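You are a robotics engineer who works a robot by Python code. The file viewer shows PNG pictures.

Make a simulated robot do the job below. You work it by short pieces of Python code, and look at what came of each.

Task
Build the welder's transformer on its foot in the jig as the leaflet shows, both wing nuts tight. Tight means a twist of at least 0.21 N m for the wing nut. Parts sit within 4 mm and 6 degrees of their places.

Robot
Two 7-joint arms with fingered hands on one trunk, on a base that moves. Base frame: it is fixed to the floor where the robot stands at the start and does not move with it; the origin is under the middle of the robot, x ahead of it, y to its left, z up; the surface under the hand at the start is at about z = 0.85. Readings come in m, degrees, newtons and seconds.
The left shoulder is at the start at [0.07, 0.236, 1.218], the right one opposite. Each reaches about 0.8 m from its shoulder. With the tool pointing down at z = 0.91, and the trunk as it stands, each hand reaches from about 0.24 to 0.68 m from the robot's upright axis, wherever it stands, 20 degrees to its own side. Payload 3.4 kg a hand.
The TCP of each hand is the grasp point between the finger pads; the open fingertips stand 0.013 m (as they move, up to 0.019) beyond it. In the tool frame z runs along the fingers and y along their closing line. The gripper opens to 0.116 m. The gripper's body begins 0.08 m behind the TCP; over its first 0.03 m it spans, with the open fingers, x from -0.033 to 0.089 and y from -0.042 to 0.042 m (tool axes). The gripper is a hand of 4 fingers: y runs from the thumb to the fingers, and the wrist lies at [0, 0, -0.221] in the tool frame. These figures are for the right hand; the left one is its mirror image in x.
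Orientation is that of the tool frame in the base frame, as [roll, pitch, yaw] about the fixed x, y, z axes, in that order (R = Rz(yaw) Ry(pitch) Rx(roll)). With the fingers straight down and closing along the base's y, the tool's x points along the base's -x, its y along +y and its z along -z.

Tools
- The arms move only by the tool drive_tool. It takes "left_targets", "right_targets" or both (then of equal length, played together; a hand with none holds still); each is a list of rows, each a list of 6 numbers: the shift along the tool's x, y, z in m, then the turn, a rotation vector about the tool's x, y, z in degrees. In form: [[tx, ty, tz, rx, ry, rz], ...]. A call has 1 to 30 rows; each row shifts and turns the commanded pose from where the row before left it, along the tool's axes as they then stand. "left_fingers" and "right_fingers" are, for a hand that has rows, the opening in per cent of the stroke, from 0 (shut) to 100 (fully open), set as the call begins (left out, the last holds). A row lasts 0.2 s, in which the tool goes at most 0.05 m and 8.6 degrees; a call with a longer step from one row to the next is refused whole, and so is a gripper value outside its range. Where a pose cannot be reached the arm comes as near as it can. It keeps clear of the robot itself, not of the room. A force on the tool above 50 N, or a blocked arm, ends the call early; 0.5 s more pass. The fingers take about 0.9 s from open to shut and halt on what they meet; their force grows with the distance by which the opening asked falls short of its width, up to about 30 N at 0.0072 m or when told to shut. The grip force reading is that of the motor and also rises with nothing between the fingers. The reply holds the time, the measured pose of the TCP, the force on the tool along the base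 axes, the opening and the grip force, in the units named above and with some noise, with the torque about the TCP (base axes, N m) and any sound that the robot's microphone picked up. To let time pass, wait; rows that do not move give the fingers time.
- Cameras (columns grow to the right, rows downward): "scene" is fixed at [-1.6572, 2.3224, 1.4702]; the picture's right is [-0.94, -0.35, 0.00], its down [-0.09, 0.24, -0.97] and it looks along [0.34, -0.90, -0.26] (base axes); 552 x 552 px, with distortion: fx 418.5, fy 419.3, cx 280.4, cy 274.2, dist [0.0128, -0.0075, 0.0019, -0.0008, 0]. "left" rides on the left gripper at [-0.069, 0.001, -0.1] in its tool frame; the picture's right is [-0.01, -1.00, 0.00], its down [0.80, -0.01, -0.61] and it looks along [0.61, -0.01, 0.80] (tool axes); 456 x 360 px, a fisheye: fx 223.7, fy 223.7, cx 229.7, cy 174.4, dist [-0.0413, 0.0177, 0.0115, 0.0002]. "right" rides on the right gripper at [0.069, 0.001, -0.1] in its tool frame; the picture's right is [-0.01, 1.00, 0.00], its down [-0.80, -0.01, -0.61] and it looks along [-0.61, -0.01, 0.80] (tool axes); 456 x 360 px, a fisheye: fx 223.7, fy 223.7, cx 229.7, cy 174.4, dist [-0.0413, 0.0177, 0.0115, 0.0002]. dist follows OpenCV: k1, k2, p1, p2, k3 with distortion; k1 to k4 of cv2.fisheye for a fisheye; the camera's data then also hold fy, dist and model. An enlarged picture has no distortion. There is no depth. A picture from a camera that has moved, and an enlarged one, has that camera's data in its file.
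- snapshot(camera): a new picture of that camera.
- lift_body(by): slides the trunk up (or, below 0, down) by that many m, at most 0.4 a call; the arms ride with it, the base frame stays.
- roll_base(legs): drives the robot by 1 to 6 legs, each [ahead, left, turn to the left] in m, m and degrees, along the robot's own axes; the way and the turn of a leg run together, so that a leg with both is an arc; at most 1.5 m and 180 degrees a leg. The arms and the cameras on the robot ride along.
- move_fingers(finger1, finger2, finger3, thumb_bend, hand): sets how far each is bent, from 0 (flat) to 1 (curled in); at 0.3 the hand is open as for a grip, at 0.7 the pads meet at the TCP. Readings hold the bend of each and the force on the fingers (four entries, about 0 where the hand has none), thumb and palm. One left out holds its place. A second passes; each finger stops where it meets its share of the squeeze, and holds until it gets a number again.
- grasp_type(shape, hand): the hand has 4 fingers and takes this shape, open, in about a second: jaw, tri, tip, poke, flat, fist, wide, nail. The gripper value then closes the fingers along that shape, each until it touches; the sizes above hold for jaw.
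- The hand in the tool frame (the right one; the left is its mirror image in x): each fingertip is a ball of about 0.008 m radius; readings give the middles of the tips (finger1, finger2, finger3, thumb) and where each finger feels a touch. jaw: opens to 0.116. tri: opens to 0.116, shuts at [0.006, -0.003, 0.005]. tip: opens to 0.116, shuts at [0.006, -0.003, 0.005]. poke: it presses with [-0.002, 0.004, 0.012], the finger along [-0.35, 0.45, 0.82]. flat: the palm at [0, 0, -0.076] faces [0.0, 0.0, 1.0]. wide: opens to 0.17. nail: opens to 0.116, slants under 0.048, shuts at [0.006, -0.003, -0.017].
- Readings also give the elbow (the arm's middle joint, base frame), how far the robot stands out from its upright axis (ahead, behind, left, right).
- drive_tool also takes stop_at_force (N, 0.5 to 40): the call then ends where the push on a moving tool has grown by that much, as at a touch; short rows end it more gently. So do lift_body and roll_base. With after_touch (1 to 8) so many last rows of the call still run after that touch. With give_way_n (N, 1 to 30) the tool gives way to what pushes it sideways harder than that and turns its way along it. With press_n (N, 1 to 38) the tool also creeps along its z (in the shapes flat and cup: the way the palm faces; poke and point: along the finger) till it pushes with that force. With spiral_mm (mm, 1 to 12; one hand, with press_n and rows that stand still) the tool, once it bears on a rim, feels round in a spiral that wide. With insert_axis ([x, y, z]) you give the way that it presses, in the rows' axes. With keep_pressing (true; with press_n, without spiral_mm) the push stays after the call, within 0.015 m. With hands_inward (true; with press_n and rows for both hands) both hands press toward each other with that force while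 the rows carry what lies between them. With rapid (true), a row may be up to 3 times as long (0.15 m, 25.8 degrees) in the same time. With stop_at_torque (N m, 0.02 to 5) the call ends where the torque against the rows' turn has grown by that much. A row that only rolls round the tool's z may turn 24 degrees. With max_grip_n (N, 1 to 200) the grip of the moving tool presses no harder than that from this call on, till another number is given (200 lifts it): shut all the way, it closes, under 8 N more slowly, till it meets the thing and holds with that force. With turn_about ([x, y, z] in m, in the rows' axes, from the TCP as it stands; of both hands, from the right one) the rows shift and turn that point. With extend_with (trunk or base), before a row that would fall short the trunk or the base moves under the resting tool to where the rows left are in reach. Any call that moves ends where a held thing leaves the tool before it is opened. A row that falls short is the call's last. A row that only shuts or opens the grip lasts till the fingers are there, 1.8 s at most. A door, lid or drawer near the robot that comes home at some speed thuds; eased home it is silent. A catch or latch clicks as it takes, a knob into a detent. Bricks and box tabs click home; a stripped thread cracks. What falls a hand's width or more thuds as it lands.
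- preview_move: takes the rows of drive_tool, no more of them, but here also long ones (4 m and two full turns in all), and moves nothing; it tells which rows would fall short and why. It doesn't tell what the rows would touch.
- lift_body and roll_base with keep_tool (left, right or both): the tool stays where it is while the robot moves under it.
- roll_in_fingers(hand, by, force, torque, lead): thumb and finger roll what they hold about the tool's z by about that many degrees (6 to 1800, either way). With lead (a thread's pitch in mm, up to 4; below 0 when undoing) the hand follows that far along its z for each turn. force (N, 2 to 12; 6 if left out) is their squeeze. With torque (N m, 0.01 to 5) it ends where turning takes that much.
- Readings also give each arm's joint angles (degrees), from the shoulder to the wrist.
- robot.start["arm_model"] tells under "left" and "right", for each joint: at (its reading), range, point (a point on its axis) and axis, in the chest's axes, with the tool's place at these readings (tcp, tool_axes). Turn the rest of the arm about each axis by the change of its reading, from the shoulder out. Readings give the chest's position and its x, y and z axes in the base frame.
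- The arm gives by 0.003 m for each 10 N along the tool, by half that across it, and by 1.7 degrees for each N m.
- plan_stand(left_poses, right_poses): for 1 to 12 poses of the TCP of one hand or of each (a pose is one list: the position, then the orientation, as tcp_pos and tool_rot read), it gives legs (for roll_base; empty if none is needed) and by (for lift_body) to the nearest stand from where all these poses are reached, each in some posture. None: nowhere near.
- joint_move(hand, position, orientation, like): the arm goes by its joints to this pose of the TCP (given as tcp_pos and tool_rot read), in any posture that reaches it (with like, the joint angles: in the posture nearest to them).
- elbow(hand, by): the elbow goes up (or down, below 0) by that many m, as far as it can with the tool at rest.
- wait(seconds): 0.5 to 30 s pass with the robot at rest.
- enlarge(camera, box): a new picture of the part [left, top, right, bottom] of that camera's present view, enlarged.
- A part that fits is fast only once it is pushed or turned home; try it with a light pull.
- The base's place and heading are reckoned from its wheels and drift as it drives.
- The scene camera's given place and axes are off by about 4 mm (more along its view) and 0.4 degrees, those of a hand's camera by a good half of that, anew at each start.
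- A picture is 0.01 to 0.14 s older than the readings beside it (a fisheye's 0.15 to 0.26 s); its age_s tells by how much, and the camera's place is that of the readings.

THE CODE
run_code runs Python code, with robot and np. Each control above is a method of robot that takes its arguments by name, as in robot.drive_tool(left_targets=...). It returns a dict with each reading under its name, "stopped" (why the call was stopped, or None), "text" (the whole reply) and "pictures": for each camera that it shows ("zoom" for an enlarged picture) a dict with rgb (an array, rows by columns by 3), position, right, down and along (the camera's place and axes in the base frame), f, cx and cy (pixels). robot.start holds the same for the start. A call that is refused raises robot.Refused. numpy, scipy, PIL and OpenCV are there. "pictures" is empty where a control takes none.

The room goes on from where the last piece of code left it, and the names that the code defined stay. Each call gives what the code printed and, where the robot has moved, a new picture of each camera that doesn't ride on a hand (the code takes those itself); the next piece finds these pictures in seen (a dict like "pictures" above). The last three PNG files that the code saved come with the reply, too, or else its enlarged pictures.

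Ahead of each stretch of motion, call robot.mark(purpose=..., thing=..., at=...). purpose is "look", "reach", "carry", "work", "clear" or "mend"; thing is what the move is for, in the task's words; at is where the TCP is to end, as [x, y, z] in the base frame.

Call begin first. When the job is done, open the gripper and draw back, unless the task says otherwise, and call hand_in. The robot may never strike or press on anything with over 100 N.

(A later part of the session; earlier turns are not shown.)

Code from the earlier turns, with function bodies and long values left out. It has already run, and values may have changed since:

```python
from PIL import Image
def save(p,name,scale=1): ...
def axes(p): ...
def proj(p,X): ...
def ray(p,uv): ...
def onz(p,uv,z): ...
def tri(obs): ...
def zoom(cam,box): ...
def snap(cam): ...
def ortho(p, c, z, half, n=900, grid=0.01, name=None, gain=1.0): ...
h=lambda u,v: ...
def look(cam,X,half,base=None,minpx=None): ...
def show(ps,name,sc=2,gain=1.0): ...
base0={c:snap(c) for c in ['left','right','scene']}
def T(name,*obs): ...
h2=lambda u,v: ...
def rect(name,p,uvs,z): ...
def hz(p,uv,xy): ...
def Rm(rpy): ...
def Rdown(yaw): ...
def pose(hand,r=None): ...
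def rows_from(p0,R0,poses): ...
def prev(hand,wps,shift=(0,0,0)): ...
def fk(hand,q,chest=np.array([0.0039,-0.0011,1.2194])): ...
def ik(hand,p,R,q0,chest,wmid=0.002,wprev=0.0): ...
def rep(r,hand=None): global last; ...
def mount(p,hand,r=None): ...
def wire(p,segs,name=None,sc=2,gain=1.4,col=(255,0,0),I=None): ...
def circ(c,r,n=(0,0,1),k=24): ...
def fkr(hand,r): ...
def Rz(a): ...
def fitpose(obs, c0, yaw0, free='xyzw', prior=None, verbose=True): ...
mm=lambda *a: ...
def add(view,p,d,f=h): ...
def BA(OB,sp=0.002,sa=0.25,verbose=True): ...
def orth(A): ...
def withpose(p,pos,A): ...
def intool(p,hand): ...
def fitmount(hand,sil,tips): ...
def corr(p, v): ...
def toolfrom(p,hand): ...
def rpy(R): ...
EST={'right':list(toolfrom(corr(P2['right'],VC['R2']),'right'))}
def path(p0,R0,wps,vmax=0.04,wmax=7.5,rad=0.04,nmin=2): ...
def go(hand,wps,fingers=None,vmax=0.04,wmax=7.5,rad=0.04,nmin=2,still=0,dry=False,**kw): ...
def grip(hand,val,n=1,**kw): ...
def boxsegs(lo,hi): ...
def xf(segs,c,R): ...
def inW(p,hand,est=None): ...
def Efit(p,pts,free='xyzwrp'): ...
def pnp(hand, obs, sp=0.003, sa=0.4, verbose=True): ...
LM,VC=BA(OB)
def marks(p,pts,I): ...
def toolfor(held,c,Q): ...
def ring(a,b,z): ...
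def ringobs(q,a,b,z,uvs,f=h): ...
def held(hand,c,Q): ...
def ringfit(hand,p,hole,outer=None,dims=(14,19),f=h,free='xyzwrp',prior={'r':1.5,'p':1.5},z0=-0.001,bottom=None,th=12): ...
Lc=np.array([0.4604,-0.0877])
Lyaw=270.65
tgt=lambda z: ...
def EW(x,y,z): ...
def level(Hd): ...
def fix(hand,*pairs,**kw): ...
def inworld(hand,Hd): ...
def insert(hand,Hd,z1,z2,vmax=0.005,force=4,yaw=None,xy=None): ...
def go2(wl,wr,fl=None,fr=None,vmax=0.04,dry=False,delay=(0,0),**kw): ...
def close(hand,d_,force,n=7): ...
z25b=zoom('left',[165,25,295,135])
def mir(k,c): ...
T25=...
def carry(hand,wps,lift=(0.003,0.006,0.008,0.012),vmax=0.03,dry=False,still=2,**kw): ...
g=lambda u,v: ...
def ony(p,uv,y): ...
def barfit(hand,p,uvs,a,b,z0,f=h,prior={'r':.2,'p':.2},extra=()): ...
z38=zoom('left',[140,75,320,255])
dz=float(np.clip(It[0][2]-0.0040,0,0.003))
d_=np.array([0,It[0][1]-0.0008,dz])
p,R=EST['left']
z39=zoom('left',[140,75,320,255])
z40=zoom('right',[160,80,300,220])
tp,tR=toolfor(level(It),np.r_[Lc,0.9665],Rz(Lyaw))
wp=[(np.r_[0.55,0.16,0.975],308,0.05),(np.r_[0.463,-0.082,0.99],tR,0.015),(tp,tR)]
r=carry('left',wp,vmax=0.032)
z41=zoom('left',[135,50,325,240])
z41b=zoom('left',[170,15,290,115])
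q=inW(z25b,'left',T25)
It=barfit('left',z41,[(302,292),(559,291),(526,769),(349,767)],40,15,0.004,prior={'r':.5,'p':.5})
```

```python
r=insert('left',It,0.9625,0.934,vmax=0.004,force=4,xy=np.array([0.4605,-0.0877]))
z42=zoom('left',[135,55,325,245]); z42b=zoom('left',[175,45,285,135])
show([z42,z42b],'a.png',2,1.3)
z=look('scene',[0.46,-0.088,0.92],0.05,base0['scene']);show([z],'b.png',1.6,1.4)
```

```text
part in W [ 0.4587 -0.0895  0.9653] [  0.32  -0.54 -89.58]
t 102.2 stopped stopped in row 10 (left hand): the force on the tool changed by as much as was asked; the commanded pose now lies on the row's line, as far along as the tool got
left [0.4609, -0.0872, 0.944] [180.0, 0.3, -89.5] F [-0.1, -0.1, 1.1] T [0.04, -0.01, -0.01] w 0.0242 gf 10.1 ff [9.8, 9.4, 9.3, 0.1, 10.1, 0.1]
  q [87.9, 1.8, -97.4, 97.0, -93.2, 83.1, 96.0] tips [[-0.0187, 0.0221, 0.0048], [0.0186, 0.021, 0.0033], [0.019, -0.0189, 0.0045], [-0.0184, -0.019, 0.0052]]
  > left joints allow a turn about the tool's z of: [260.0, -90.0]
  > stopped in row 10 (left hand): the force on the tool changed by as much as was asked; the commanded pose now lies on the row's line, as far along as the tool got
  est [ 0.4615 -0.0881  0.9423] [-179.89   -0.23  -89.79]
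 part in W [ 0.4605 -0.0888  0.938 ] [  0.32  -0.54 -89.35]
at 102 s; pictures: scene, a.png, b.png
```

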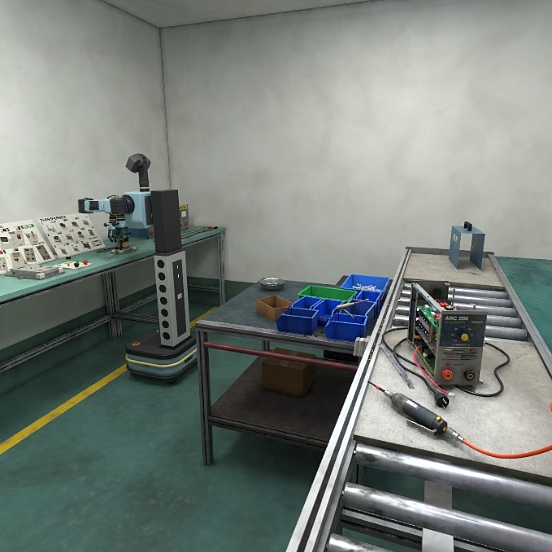

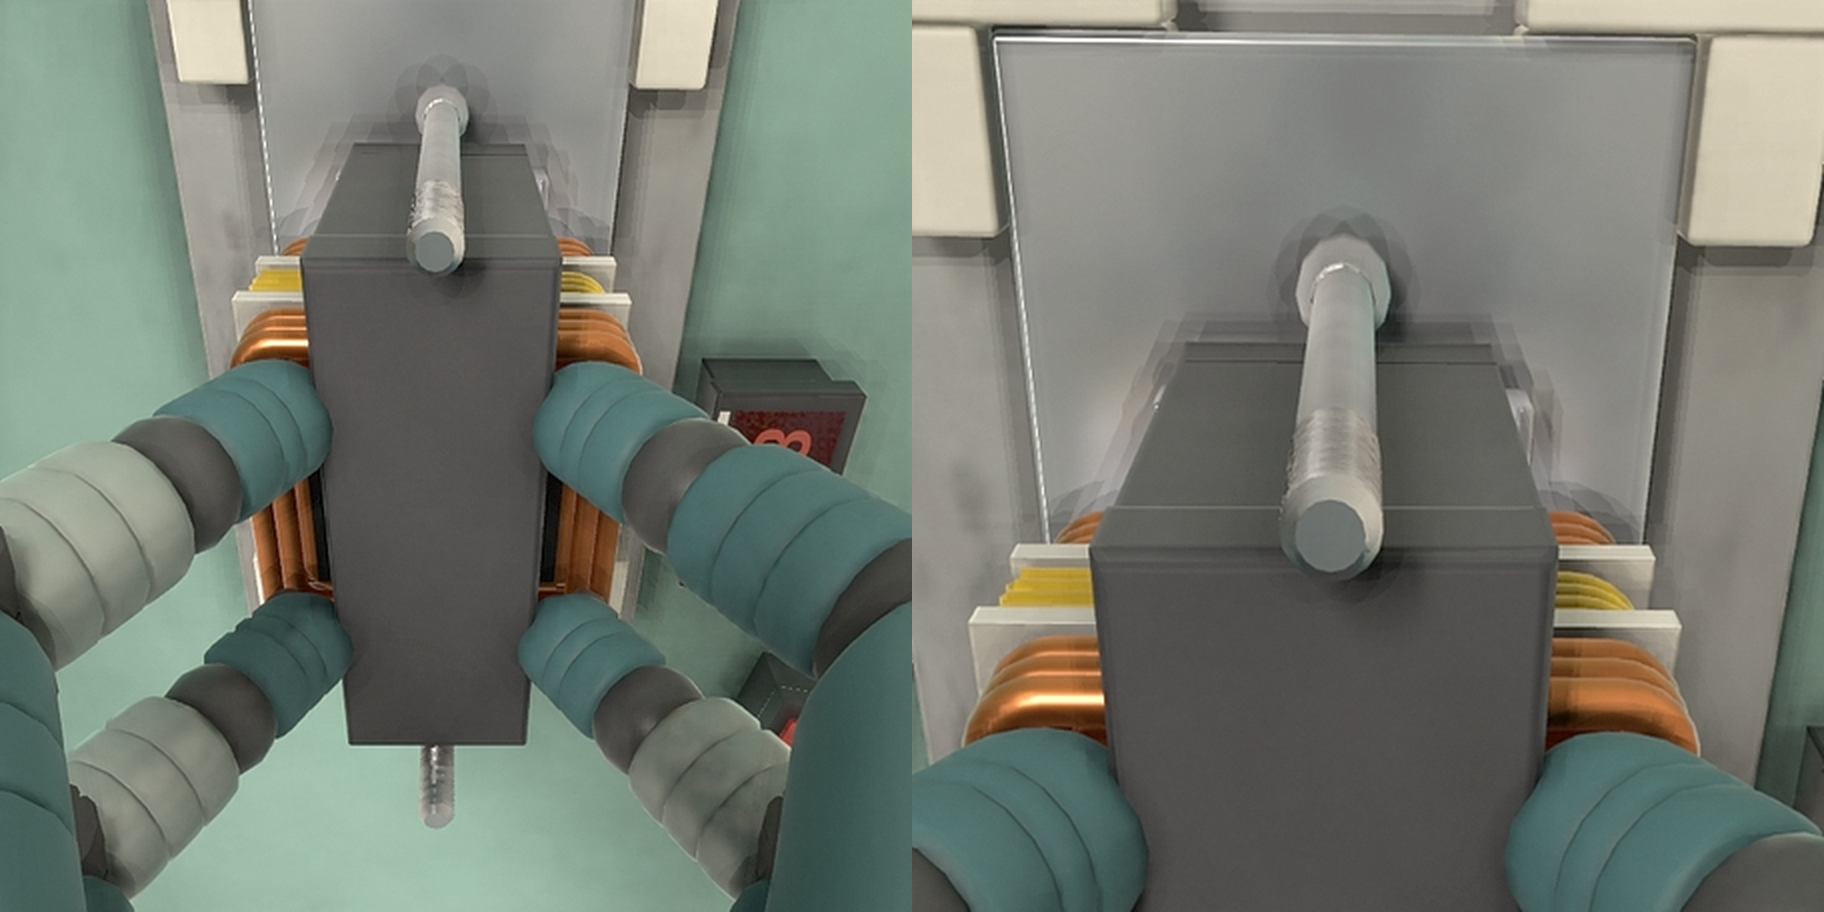

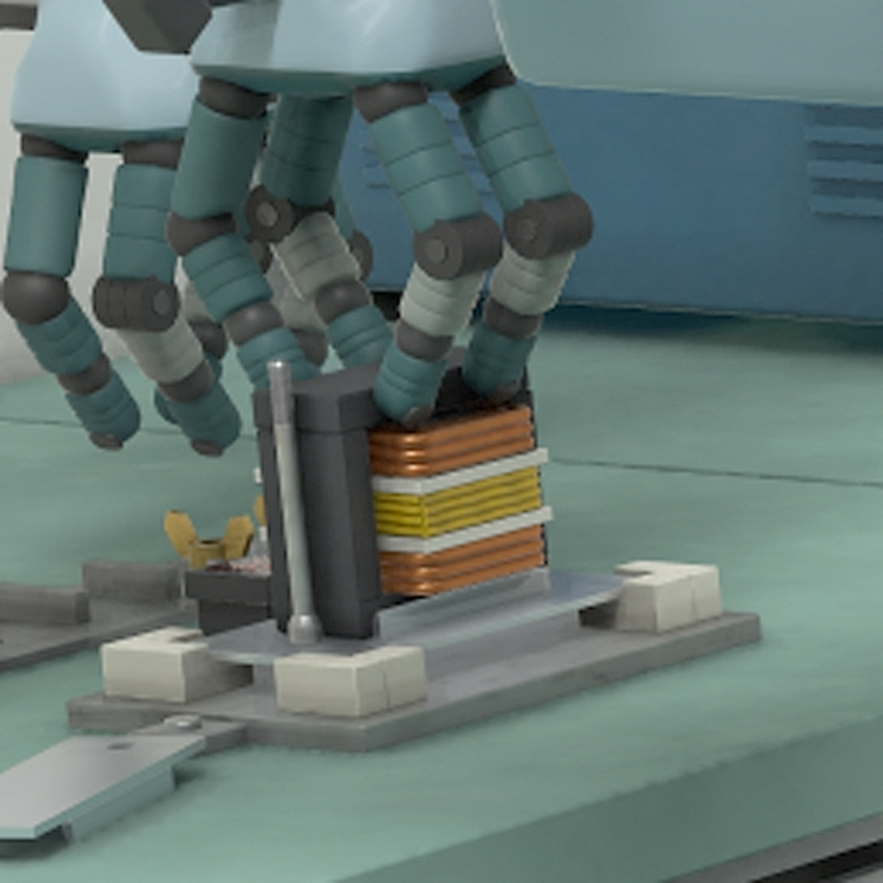

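```python
T42=fix('left',(z42b,{'f++':(1697,40),'f-+':(994,39),'studB':(1331,537),'Lblk--':(1686,245),'Lb3':(1811,246),'Lb4':(997,236)},h2),(z42,{'studA':(437,820)},h),sa=0.2)
It=barfit('left',z42,[(300,258),(562,259),(527,745),(348,744)],40,15,0.004,prior={'r':.5,'p':.5}); cIb,QIb=inworld('left',It)
EST['left'][1]=Rdown(rpy(T42[1])[2])
p,R=EST['left']
robot.mark(purpose='clear',thing='I bar',at=[float(p[0]),float(p[1]),0.985])
r=grip('left',48)
cP=np.array([0.4310,0.0919]); yawP=289.7
robot.mark(purpose='reach',thing='clamp plate',at=[0.431,0.092,0.863])
wp=[(np.r_[p[:2],0.99],270.3,0.02),(np.r_[0.44,0.05,0.98],285,0.04),(np.r_[cP,0.90],yawP)]
ps=go('left',wp,dry=True); print(np.array([p for p,R in ps]))
r=go('left',wp,still=2)
z43=zoom('left',[130,30,330,230])
Psegs=boxsegs(mm(-58,-18.6,-3),mm(58,18.6,0))+circ(mm(45,0,0),0.0034)+circ(mm(-45,0,0),0.0034)
wire(inW(z43,'left'),xf(Psegs,np.r_[cP,0.859],Rz(yawP)),'a.png',gain=1.0)
z=look('scene',[0.45,-0.01,0.90],0.1,base0['scene']);show([z],'b.png',1.6,1.4)
```

```text
pnp corr [-0.15  0.82 -0.5   0.09  0.04  0.13] res [0.26 0.36 0.1  0.28 0.06 0.08 0.16]
 tool [ 0.4614 -0.0872  0.9418] [-179.92   -0.14  -89.66]
pose [ 0.4604 -0.0874  0.938 ] yaw 90.70 tilt -0.17 0.56 res mm [0.1  0.11 0.08 0.05]
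 in tool [0.0002 0.001  0.0038] [ 0.09  0.42 -0.36]
 part in W [ 0.4604 -0.0874  0.938 ] [  0.17  -0.56 -89.3 ]
t 103.4 stopped None
left [0.4611, -0.0864, 0.9426] [180.0, 0.2, -89.5] F [-0.6, -0.3, -1.1] T [0.02, 0.04, -0.03] w 0.0557 gf 0.1 ff [0.0, 0.2, 0.0, 0.0, 0.0, 0.0]
  q [87.9, 2.0, -97.4, 97.1, -93.3, 83.0, 96.0] tips [[-0.0191, 0.0361, 0.0053], [0.0193, 0.0359, 0.0031], [0.0191, -0.0344, 0.0039], [-0.0193, -0.0357, 0.0051]]
  > left joints allow a turn about the tool's z of: [260.0, -90.0]
8 every row is in reach
[[ 0.4614 -0.0872  0.9633]
 [ 0.4583 -0.0676  0.9886]
 [ 0.4523 -0.029   0.9858]
 [ 0.4463  0.0096  0.9829]
 [ 0.4403  0.0459  0.9711]
 [ 0.4357  0.0702  0.9414]
 [ 0.4326  0.0847  0.9138]
 [ 0.431   0.0919  0.9   ]]
t 105.5 stopped None
left [0.431, 0.0947, 0.9019] [180.0, -0.1, -70.3] F [-0.1, 1.0, 0.0] T [0.0, -0.01, 0.04] w 0.0556 gf 0.2 ff [0.1, 0.0, 0.0, 0.1, 0.1, 0.0]
  q [84.0, 40.3, -104.2, 129.8, -105.4, 79.0, 111.2] tips [[-0.0191, 0.0361, 0.0053], [0.0193, 0.0359, 0.0031], [0.0191, -0.0344, 0.0039], [-0.0193, -0.0357, 0.0051]]
  > left joints allow a turn about the tool's z of: [280.0, -60.0]
  est [0.431  0.0919 0.9   ] [180.    0.  -70.3]
at 106 s; pictures: scene, a.png, b.png
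```

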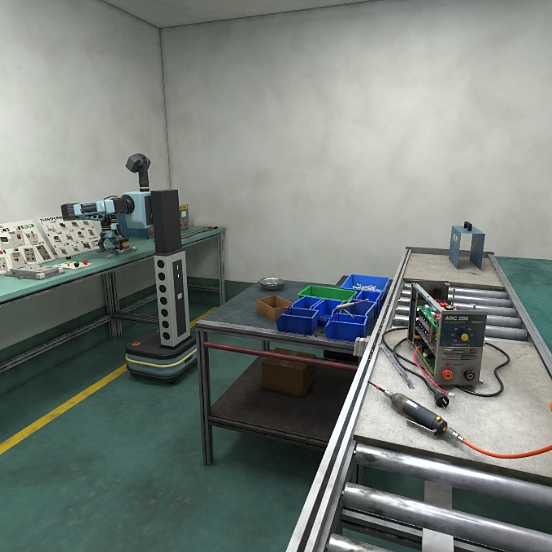

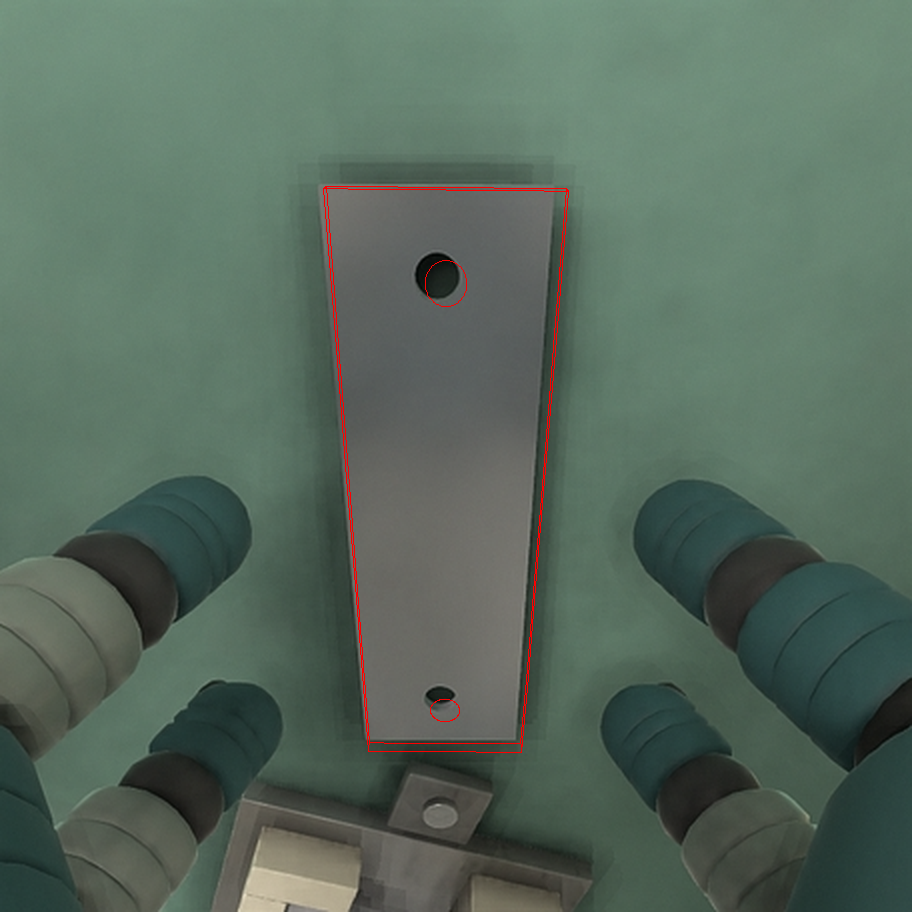

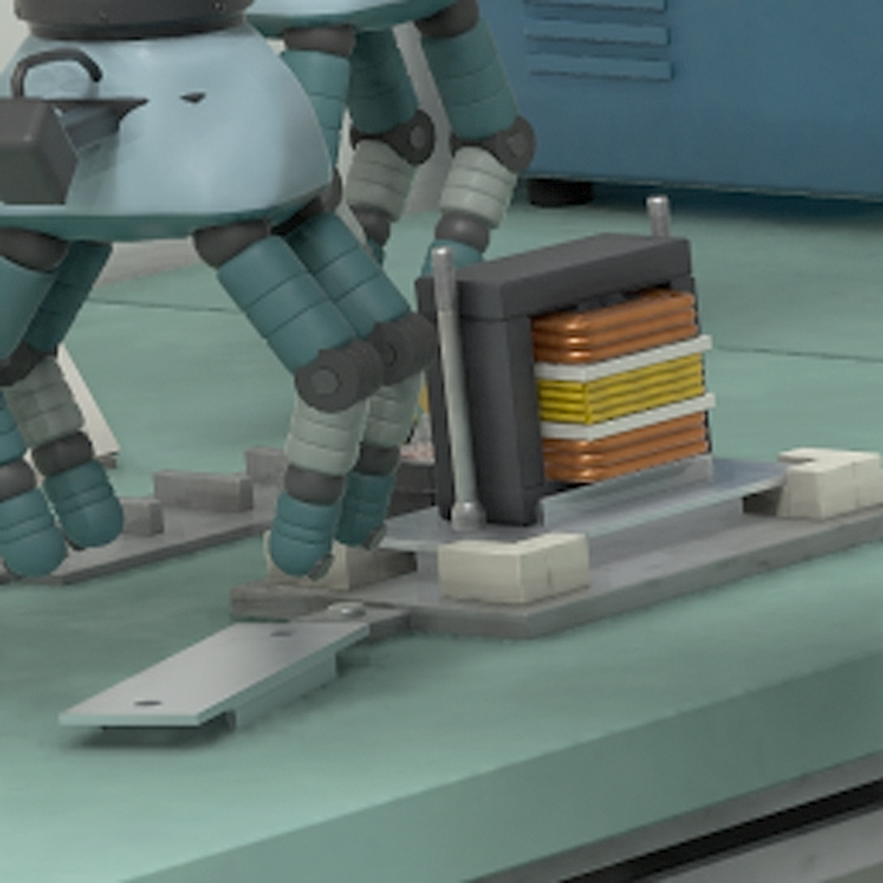

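```python
Pt=barfit('left',z43,[(318,187),(555,189),(517,740),(365,740)],58,18.5,0.041,extra=[((45,0,0),(437,275)),((-45,0,0),(440,698))])
c,Q=inworld('left',Pt)
q=inW(z43,'left'); rect('plate',q,[h(318,187),h(555,189),h(517,740),h(365,740)],c[2]); print(np.linalg.norm(onz(q,h(437,275),c[2])-onz(q,h(440,698),c[2])), np.linalg.norm(onz(q,h(415,275),c[2])-onz(q,h(460,275),c[2])))
# heights from the side view
g=lambda u,v:((u+.5)/1.6-.5,(v+.5)/1.6-.5)
xy=(0.431-0.0175-0.0196*0.6,0.092-0.006+0.0546*0.6)
print([hz(z,g(*u),xy)[2].round(4) for u in [(234,707),(235,731)]], [hz(z,g(*u),(0.394,0.14))[2].round(4) for u in [(199,716),(199,725)]])
```

```text
pose [0.4297 0.0915 0.8547] yaw 109.94 tilt 0.04 0.08 res mm [0.21 0.3  0.29 0.22 0.44 0.2 ]
 in tool [-0.      0.0013  0.0453] [-0.04  0.08 -0.24]
 part in W [0.4297 0.0915 0.8547] [ -0.04  -0.08 -70.06]
plate c [0.4298 0.0913 0.8547] sides [np.float64(37.1), np.float64(115.8), np.float64(37.5), np.float64(116.1)] ang [np.float64(19.8), np.float64(-69.9), np.float64(-159.8), np.float64(109.9)]
0.09030249555785397 0.007472144631282368
[np.float64(0.8551), np.float64(0.8485)] [np.float64(0.8576), np.float64(0.8552)]
at 106 s; pictures: none, as the robot has not moved
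```

```python
gP=np.r_[c[:2],c[2]+0.0052]+Rz(rpy(Q)[2])@[0,0.0008,0]
r=go('left',[(gP,rpy(Q)[2])],vmax=0.014,still=1)
z44=zoom('left',[125,50,335,260]); show([z44],'a.png',2,1.0)
```

```text
t 106.8 stopped None
left [0.4306, 0.0936, 0.8639] [179.9, -0.1, -70.3] F [-0.1, -0.5, 1.6] T [0.08, -0.05, 0.0] w 0.0556 gf 0.1 ff [0.0, 0.0, 0.1, 0.0, 2.2, 0.1]
  q [80.3, 38.6, -108.6, 126.3, -111.4, 75.1, 111.5] tips [[-0.0191, 0.0361, 0.0053], [0.0193, 0.0359, 0.0031], [0.0182, -0.0361, 0.003], [-0.0193, -0.0357, 0.0051]]
  > left joints allow a turn about the tool's z of: [290.0, -90.0]
  est [0.4305 0.0918 0.8599] [180.     0.   -70.06]
at 107 s; pictures: scene, a.png
```

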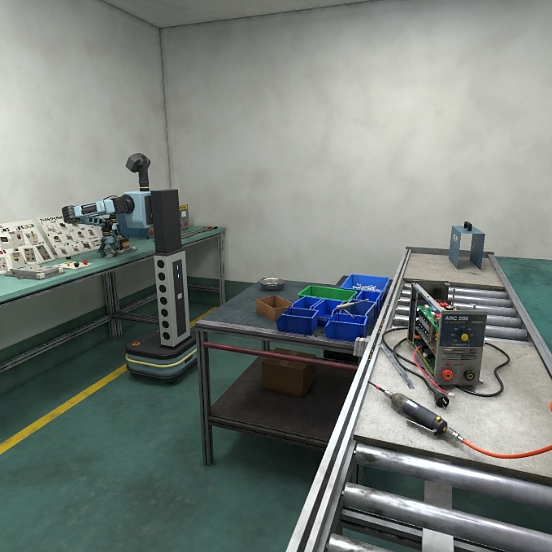

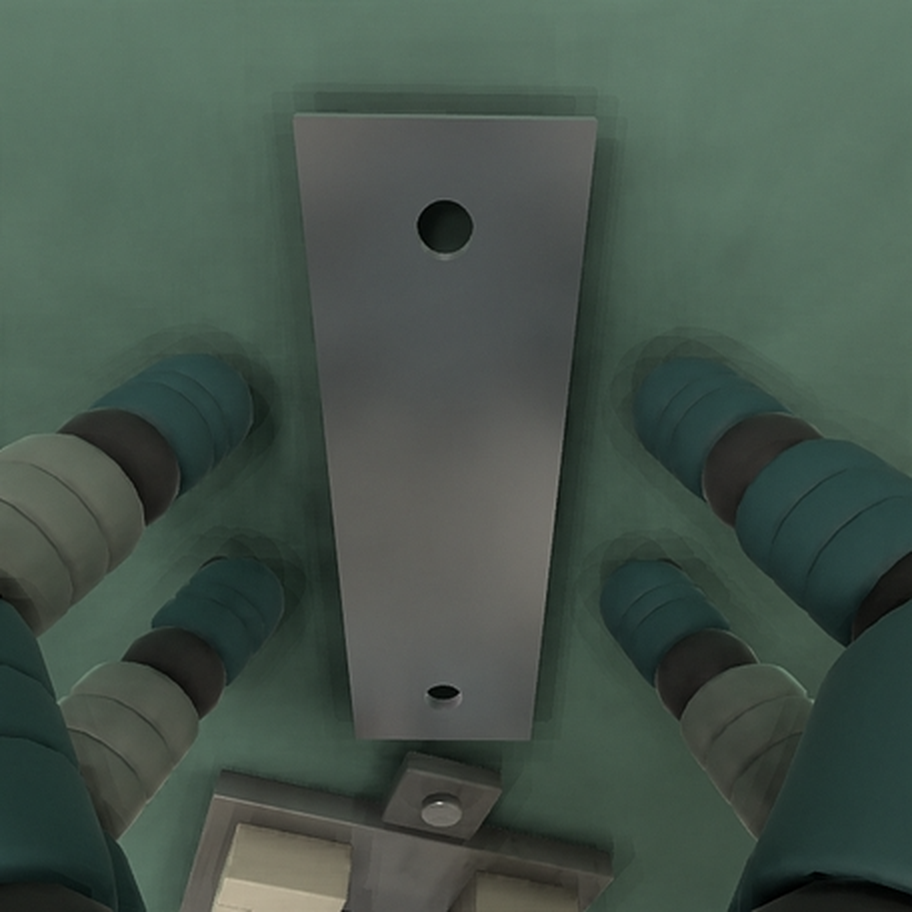

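```python
Pt=barfit('left',z44,[(292,116),(598,119),(530,740),(355,739)],58,18.6,0.005,extra=[((45.1,0,0),(445,230)),((-45.1,0,0),(443,696))])
r=close('left',[0,0,0],10,n=7)
z45=zoom('left',[125,50,335,260]); show([z45],'a.png',2,1.0)
```

```text
pose [0.4311 0.09   0.8513] yaw 109.78 tilt 0.04 0.09 res mm [0.04 0.1  0.12 0.17 0.09 0.27]
 in tool [0.0019 0.     0.0085] [-0.04  0.09  0.16]
t 109.0 stopped None
left [0.4311, 0.0935, 0.8638] [-179.9, -0.2, -70.2] F [2.0, 0.1, 2.7] T [0.02, -0.06, 0.0] w 0.0338 gf 9.9 ff [9.0, 8.5, 11.0, 0.1, 8.8, 0.0]
  q [80.3, 38.7, -108.6, 126.5, -111.7, 75.1, 111.7] tips [[-0.019, 0.0256, 0.0043], [0.0186, 0.0257, 0.004], [0.0182, -0.0227, 0.0035], [-0.0185, -0.0228, 0.0036]]
  > left joints allow a turn about the tool's z of: [290.0, -90.0]
 touch [[-0.0191, 0.0185, 0.0057], [0.0192, 0.0189, 0.0045], [0.0177, -0.0204, 0.0069], [-0.0186, -0.0175, 0.0035]]
at 109 s; pictures: scene, a.png
```

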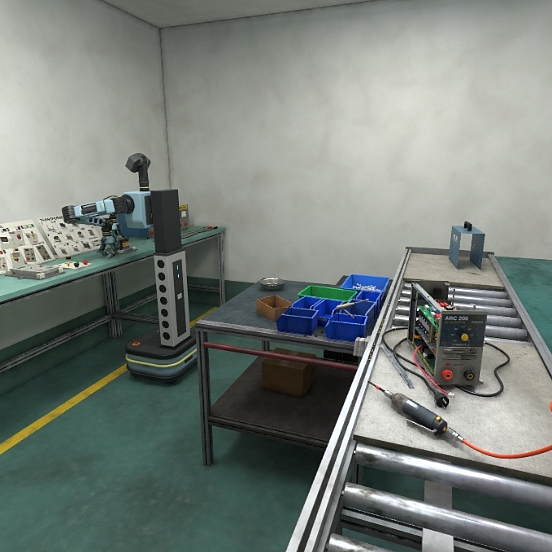

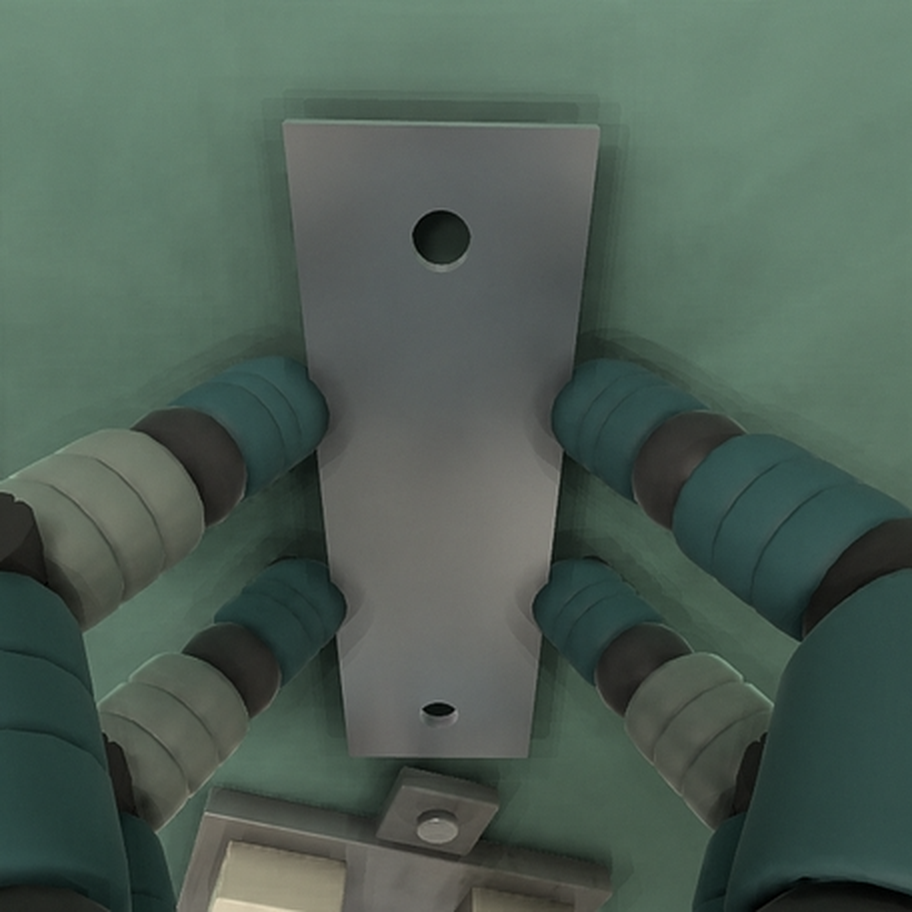

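```python
Pt=barfit('left',z45,[(282,123),(601,127),(527,757),(349,756)],58,18.6,0.005,extra=[((45.1,0,0),(441,240)),((-45.1,0,0),(439,714))],prior={'r':.5,'p':.5})
R=EST['left'][1]; EST['left'][0]=np.r_[0.431,0.0919,0.858]-R@Pt[0]
Sc=(LM['studA']+LM['studB'])/2; Syaw=270+np.degrees(np.arctan2(LM['studA'][0]-LM['studB'][0],LM['studB'][1]-LM['studA'][1])); print(Sc,Syaw)
tp,tR=toolfor(level(Pt),np.r_[Sc[:2],0.961],Rz(Syaw)); print(tp,rpy(tR))
wp=[(np.r_[0.433,0.08,0.985],287,0.045),(np.r_[0.4605,-0.083,0.985],tR,0.015),(tp,tR)]
carry('left',wp,dry=True,vmax=0.03)
robot.mark(purpose='carry',thing='clamp plate onto the studs',at=[float(tp[0]),float(tp[1]),0.946])
r=carry('left',wp,vmax=0.03,still=3)
z46=zoom('left',[125,50,335,260]); z46b=zoom('left',[170,25,290,135])
show([z46,z46b],'a.png',2,1.2)
z=look('scene',[0.46,-0.088,0.94],0.05,base0['scene']);show([z],'b.png',1.6,1.4)
```

```text
pose [0.4306 0.0897 0.8558] yaw 109.54 tilt 0.23 0.05 res mm [0.07 0.1  0.18 0.12 0.01 0.15]
 in tool [0.002  0.0006 0.004 ] [-0.23  0.05  0.4 ]
[ 0.4608 -0.0879  0.9498] 270.38324364563476
[ 0.4614 -0.0858  0.965 ] [180.     0.   -89.22]
17 every row is in reach
[[ 0.4309  0.094   0.865 ]
 [ 0.4309  0.094   0.871 ]
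 [ 0.4309  0.094   0.879 ]
 [ 0.4309  0.094   0.891 ]
 [ 0.4312  0.0918  0.9057]
 [ 0.4318  0.0879  0.9323]
 [ 0.4328  0.0816  0.9584]
 [ 0.4357  0.0644  0.9782]
 [ 0.4399  0.0389  0.9848]
 [ 0.4444  0.0124  0.985 ]
 [ 0.4489 -0.0142  0.985 ]
 [ 0.4534 -0.0407  0.985 ]
 [ 0.4578 -0.0672  0.985 ]
 [ 0.4609 -0.0843  0.9757]
 [ 0.4614 -0.0858  0.965 ]]
t 112.7 stopped None
left [0.462, -0.087, 0.9642] [-180.0, 0.0, -89.3] F [0.4, -0.7, 0.0] T [0.01, -0.03, 0.0] w 0.0338 gf 10.1 ff [8.8, 8.1, 8.5, 0.0, 8.5, 0.0]
  q [88.2, 2.3, -94.9, 97.6, -92.7, 85.2, 96.3] tips [[-0.019, 0.0256, 0.0043], [0.0186, 0.0257, 0.004], [0.0182, -0.0227, 0.0035], [-0.0185, -0.0228, 0.0036]]
  > left joints allow a turn about the tool's z of: [260.0, -70.0]
at 113 s; pictures: scene, a.png, b.png
```

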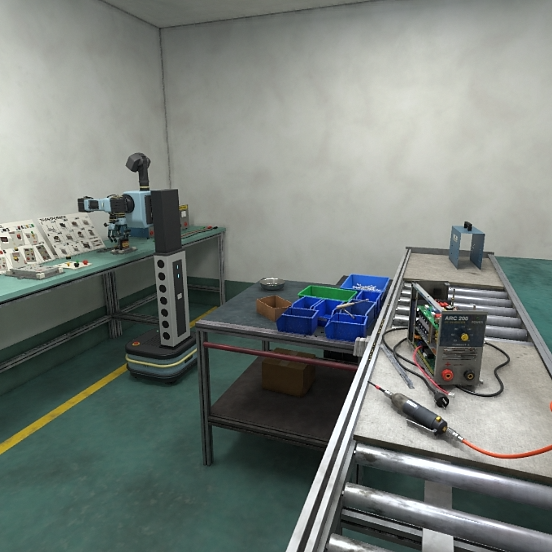

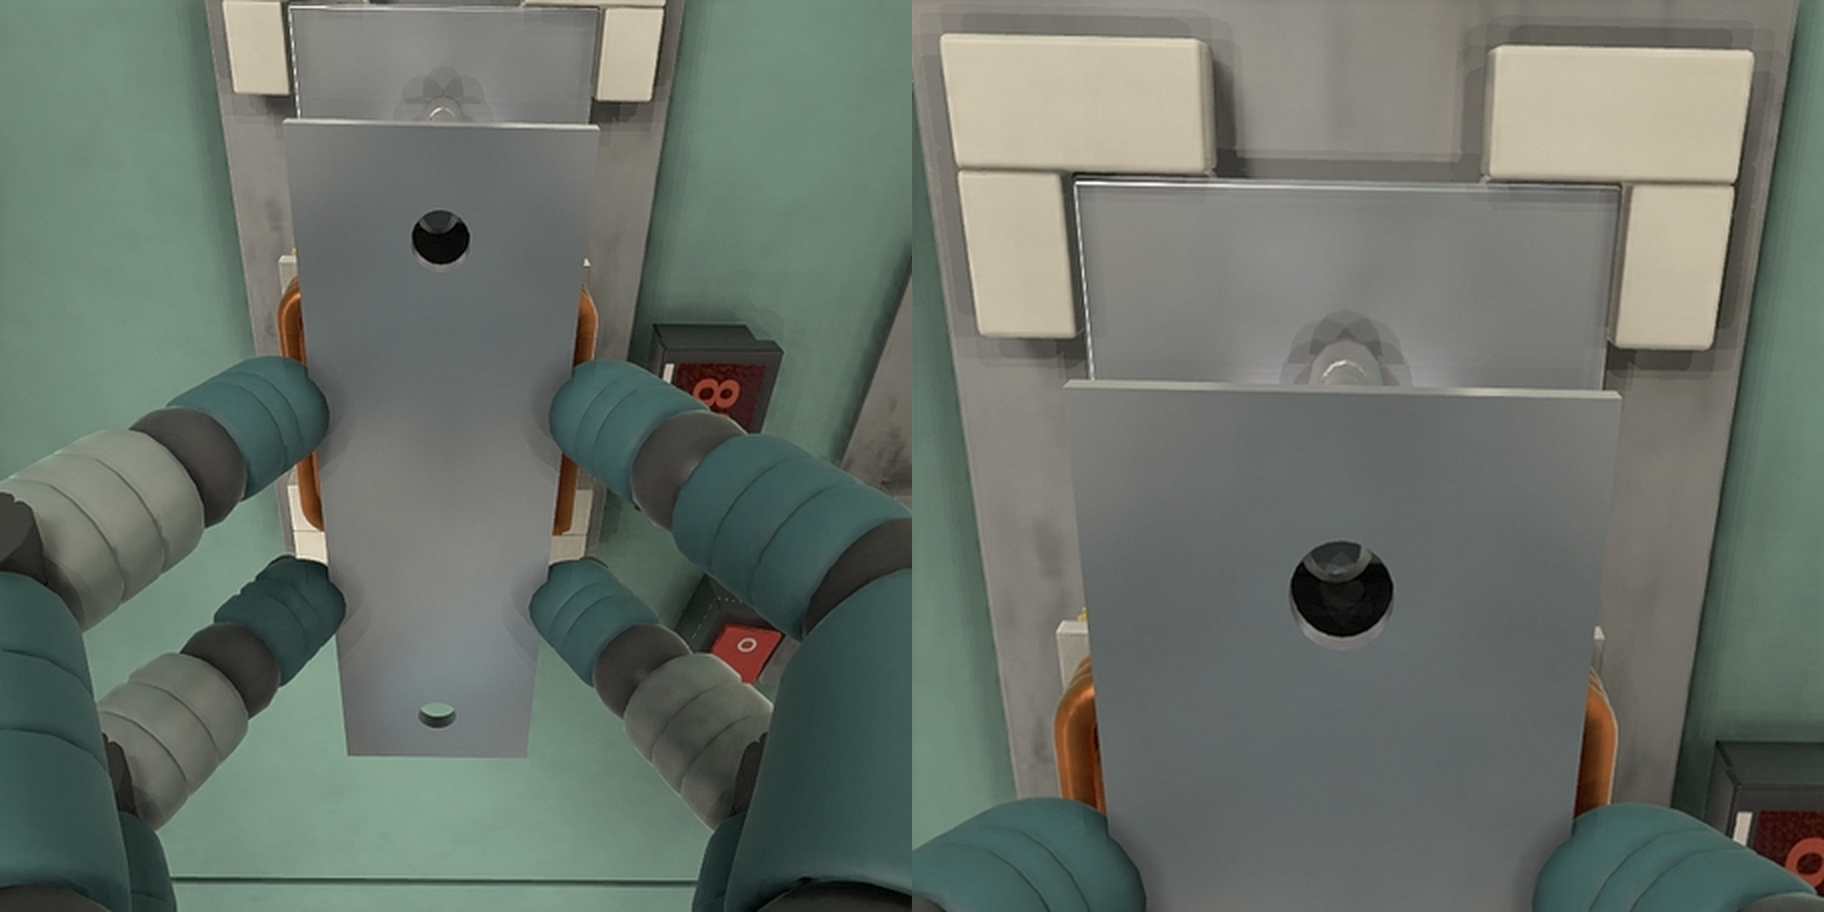

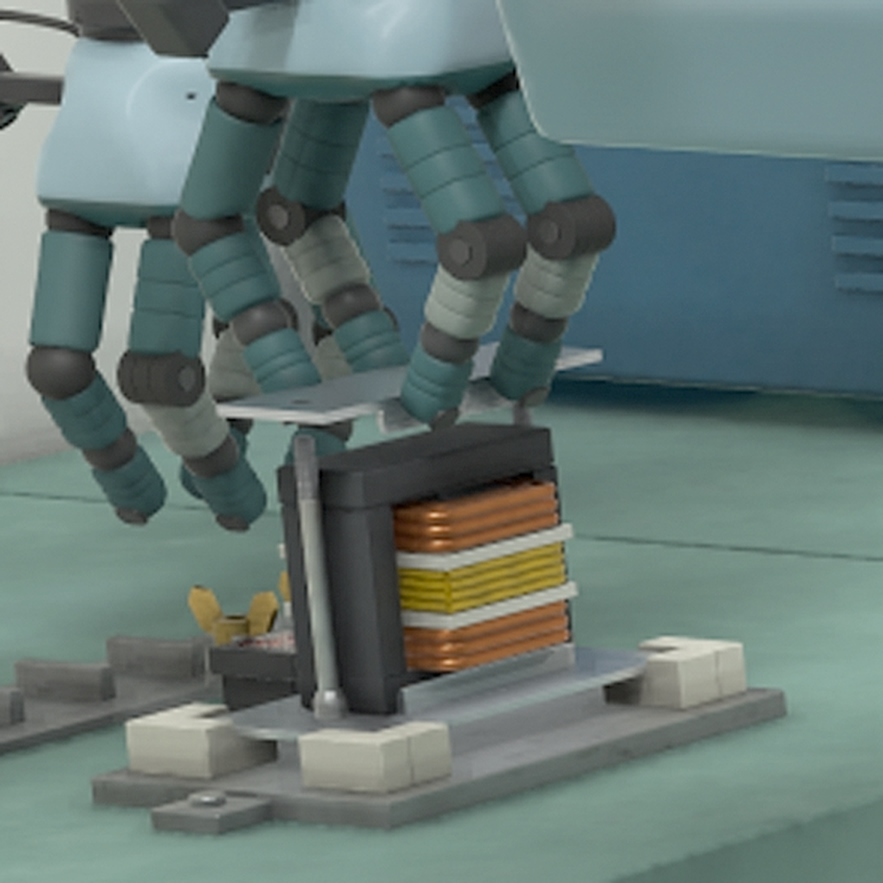

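```python
T46=fix('left',(z46b,{'f++':(1620,186),'f-+':(1074,180),'studB':(1336,540),'Lblk--':(1613,347),'Lblk--o':(1486,178),'Lblk+-':(978,335),'Lb1':(1754,51),'Lb2':(940,37),'Lb3':(1710,349),'Lb4':(1074,338),'Lb5':(1208,172)},h2),sa=0.2)
Pt=barfit('left',z46,[(282,122),(601,128),(526,757),(348,755)],58,18.6,0.005,extra=[((45.1,0,0),(440,240)),((-45.1,0,0),(437,715))],prior={'r':.5,'p':.5})
c,Q=inworld('left',Pt); print(c+Q@mm(45.1,0,0),c+Q@mm(-45.1,0,0),LM['studA'],LM['studB'])
q=inW(z46b,'left')
I=wire(q,circ(LM['studB'],0.002)+circ(LM['studB']-[0,0,0.001],0.003)+xf(circ(mm(-45.1,0,0),0.0036),c,Q),sc=4,gain=1.6)
I.crop((600,880,1100,1380)).resize((900,900),Image.LANCZOS).save('a.png')
```

```text
pnp corr [ 0.62 -1.78 -2.42 -0.06 -0.11 -0.08] res [0.34 0.19 0.11 0.19 0.32 0.06 0.24 0.17 0.12 0.23 0.21]
 tool [ 0.462  -0.0876  0.9626] [-179.89   -0.06  -89.3 ]
pose [ 0.4613 -0.0896  0.9587] yaw 90.17 tilt -0.06 0.03 res mm [0.05 0.06 0.1  0.15 0.08 0.09]
 in tool [0.002  0.0008 0.004 ] [-0.05 -0.03  0.53]
 part in W [ 0.4613 -0.0896  0.9587] [  0.06  -0.03 -89.83]
[ 0.4614 -0.1347  0.9587] [ 0.4611 -0.0445  0.9586] [ 0.4611 -0.1327  0.9497] [ 0.4605 -0.043   0.9499]
at 113 s; pictures: a.png
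```

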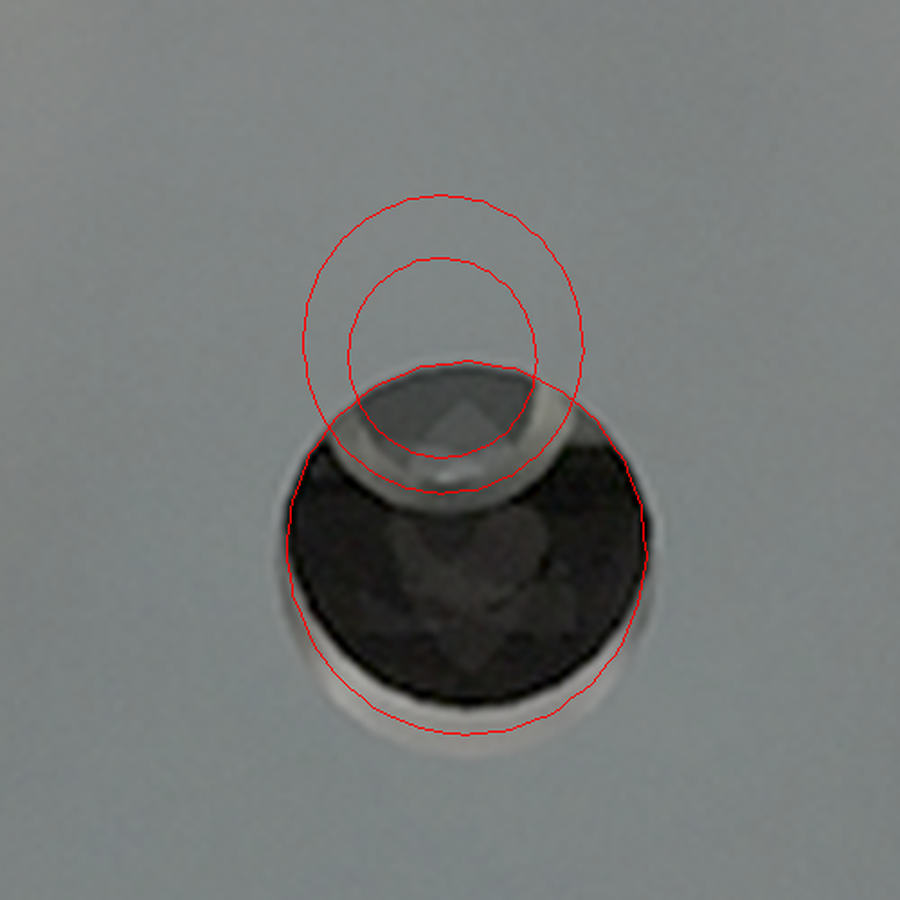

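```python
p,R=EST['left']; R2=Rz(Syaw-360-rpy(Q)[2])@R
tgt=lambda z:np.r_[0.4608,-0.0880,z]-R2@Pt[0]
ps=[(tgt(0.9575),R2),(tgt(0.9565),R2)]+[(tgt(z_),R2) for z_ in np.arange(0.954,0.937,-0.003)]
rows=rows_from(p,R,ps); before=pose('left')[0]
r=rep(robot.drive_tool(left_targets=rows,stop_at_force=5),'left'); EST['left']=[p+pose('left')[0]-before,R2]; inworld('left',Pt)
z47=zoom('left',[125,50,335,260])
z=look('scene',[0.46,-0.088,0.94],0.05,base0['scene']);show([z47],'a.png',2,1.2);show([z],'b.png',1.6,1.4)
```

```text
t 114.6 stopped None
left [0.4602, -0.0856, 0.9471] [-180.0, -0.1, -89.2] F [-0.5, -0.1, 3.2] T [0.03, 0.02, 0.0] w 0.0338 gf 9.7 ff [8.9, 8.2, 8.8, 0.0, 9.0, 0.0]
  q [86.7, 2.4, -96.7, 97.6, -94.5, 83.6, 96.5] tips [[-0.019, 0.0256, 0.0043], [0.0186, 0.0257, 0.004], [0.0182, -0.0227, 0.0035], [-0.0185, -0.0228, 0.0036]]
  > left joints allow a turn about the tool's z of: [260.0, -90.0]
 part in W [ 0.4595 -0.0882  0.9416] [  0.06  -0.03 -89.62]
at 115 s; pictures: scene, a.png, b.png
```

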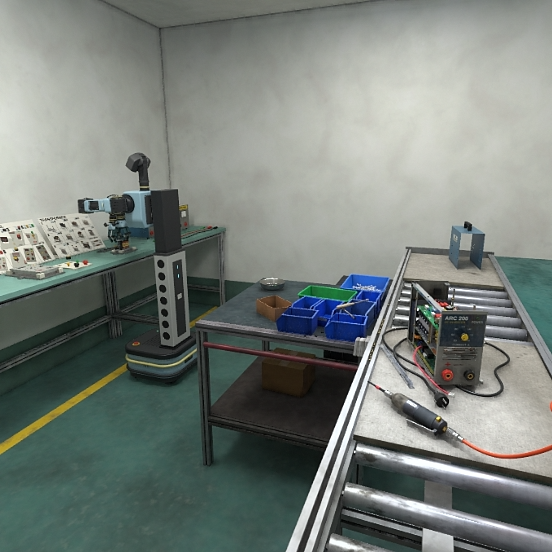

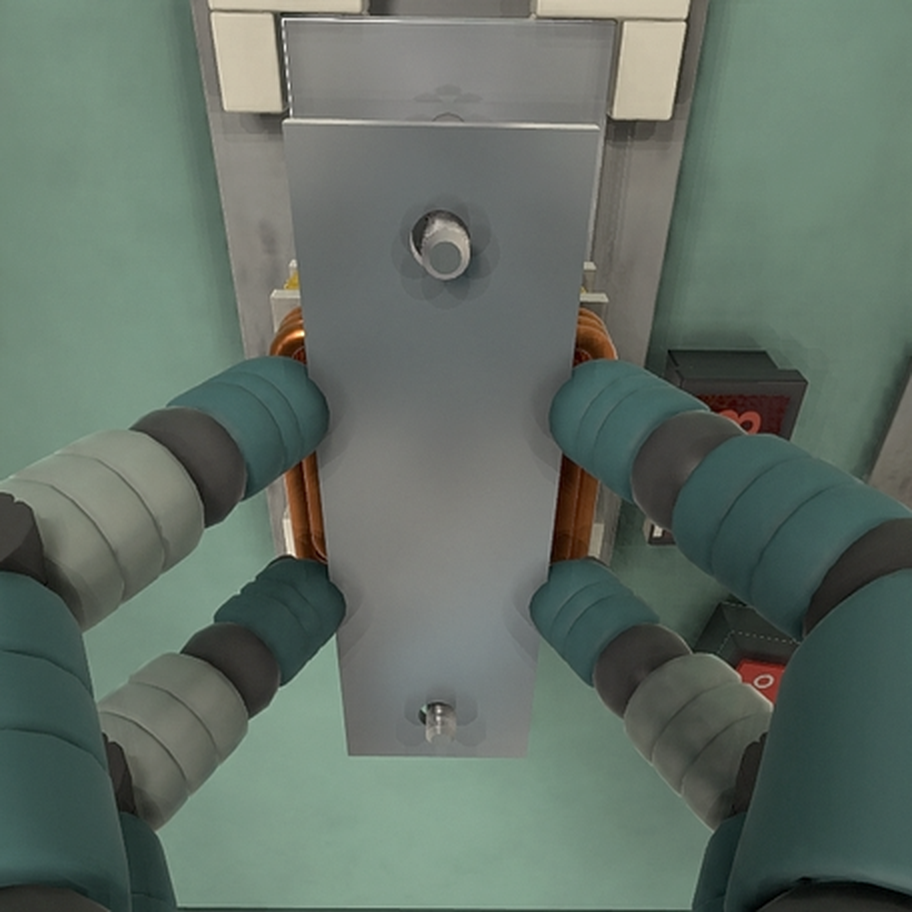

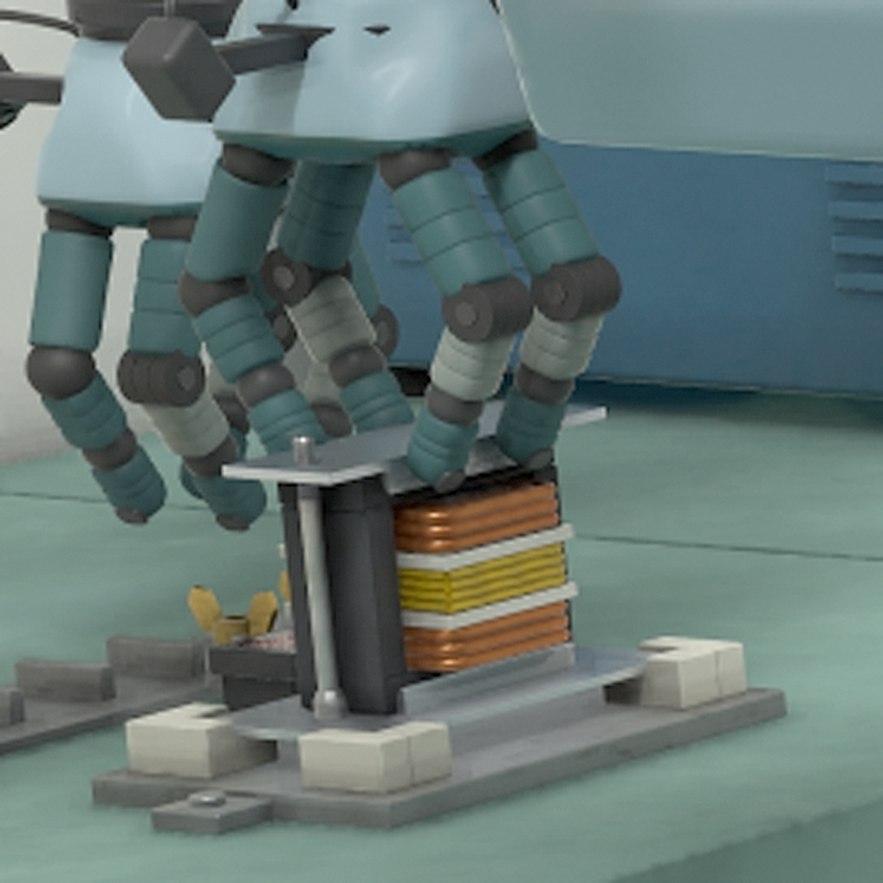

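```python
p,R=EST['left']
robot.mark(purpose='clear',thing='clamp plate',at=[0.46,0.16,1.01])
r=grip('left',52)
z48=zoom('right',[160,80,300,220]); z48b=zoom('right',[200,105,260,165]); z48c=snap('right')
show([z48,z48b],'a.png',2,1.2)
z=look('scene',[0.46,-0.088,0.94],0.05,base0['scene']);show([z],'b.png',1.4,1.4)
qt=intool(z40,'right')
def onx(p,uv,x):
    d=ray(p,uv); return p['position']+d*(x-p['position'][0])/d[0]
print('joint balls',onx(qt,h2(1035,445),0.019),onx(qt,h2(1677,445),0.019),onx(qt,h2(1097,793),-0.019))
```

```text
t 116.2 stopped None
left [0.4607, -0.0858, 0.9471] [-180.0, -0.1, -89.3] F [0.3, 0.2, -0.2] T [0.02, -0.02, -0.01] w 0.0593 gf 0.0 ff [0.0, 0.1, 0.1, 0.0, 0.0, 0.1]
  q [86.8, 2.4, -96.7, 97.5, -94.4, 83.6, 96.4] tips [[-0.0186, 0.0384, 0.0058], [0.0196, 0.0385, 0.005], [0.0194, -0.0378, 0.0049], [-0.0188, -0.038, 0.0038]]
  > left joints allow a turn about the tool's z of: [260.0, -90.0]
joint balls [ 0.019  -0.0247 -0.0105] [ 0.019   0.0249 -0.0111] [-0.019  -0.0249 -0.0102]
at 116 s; pictures: scene, a.png, b.png
```

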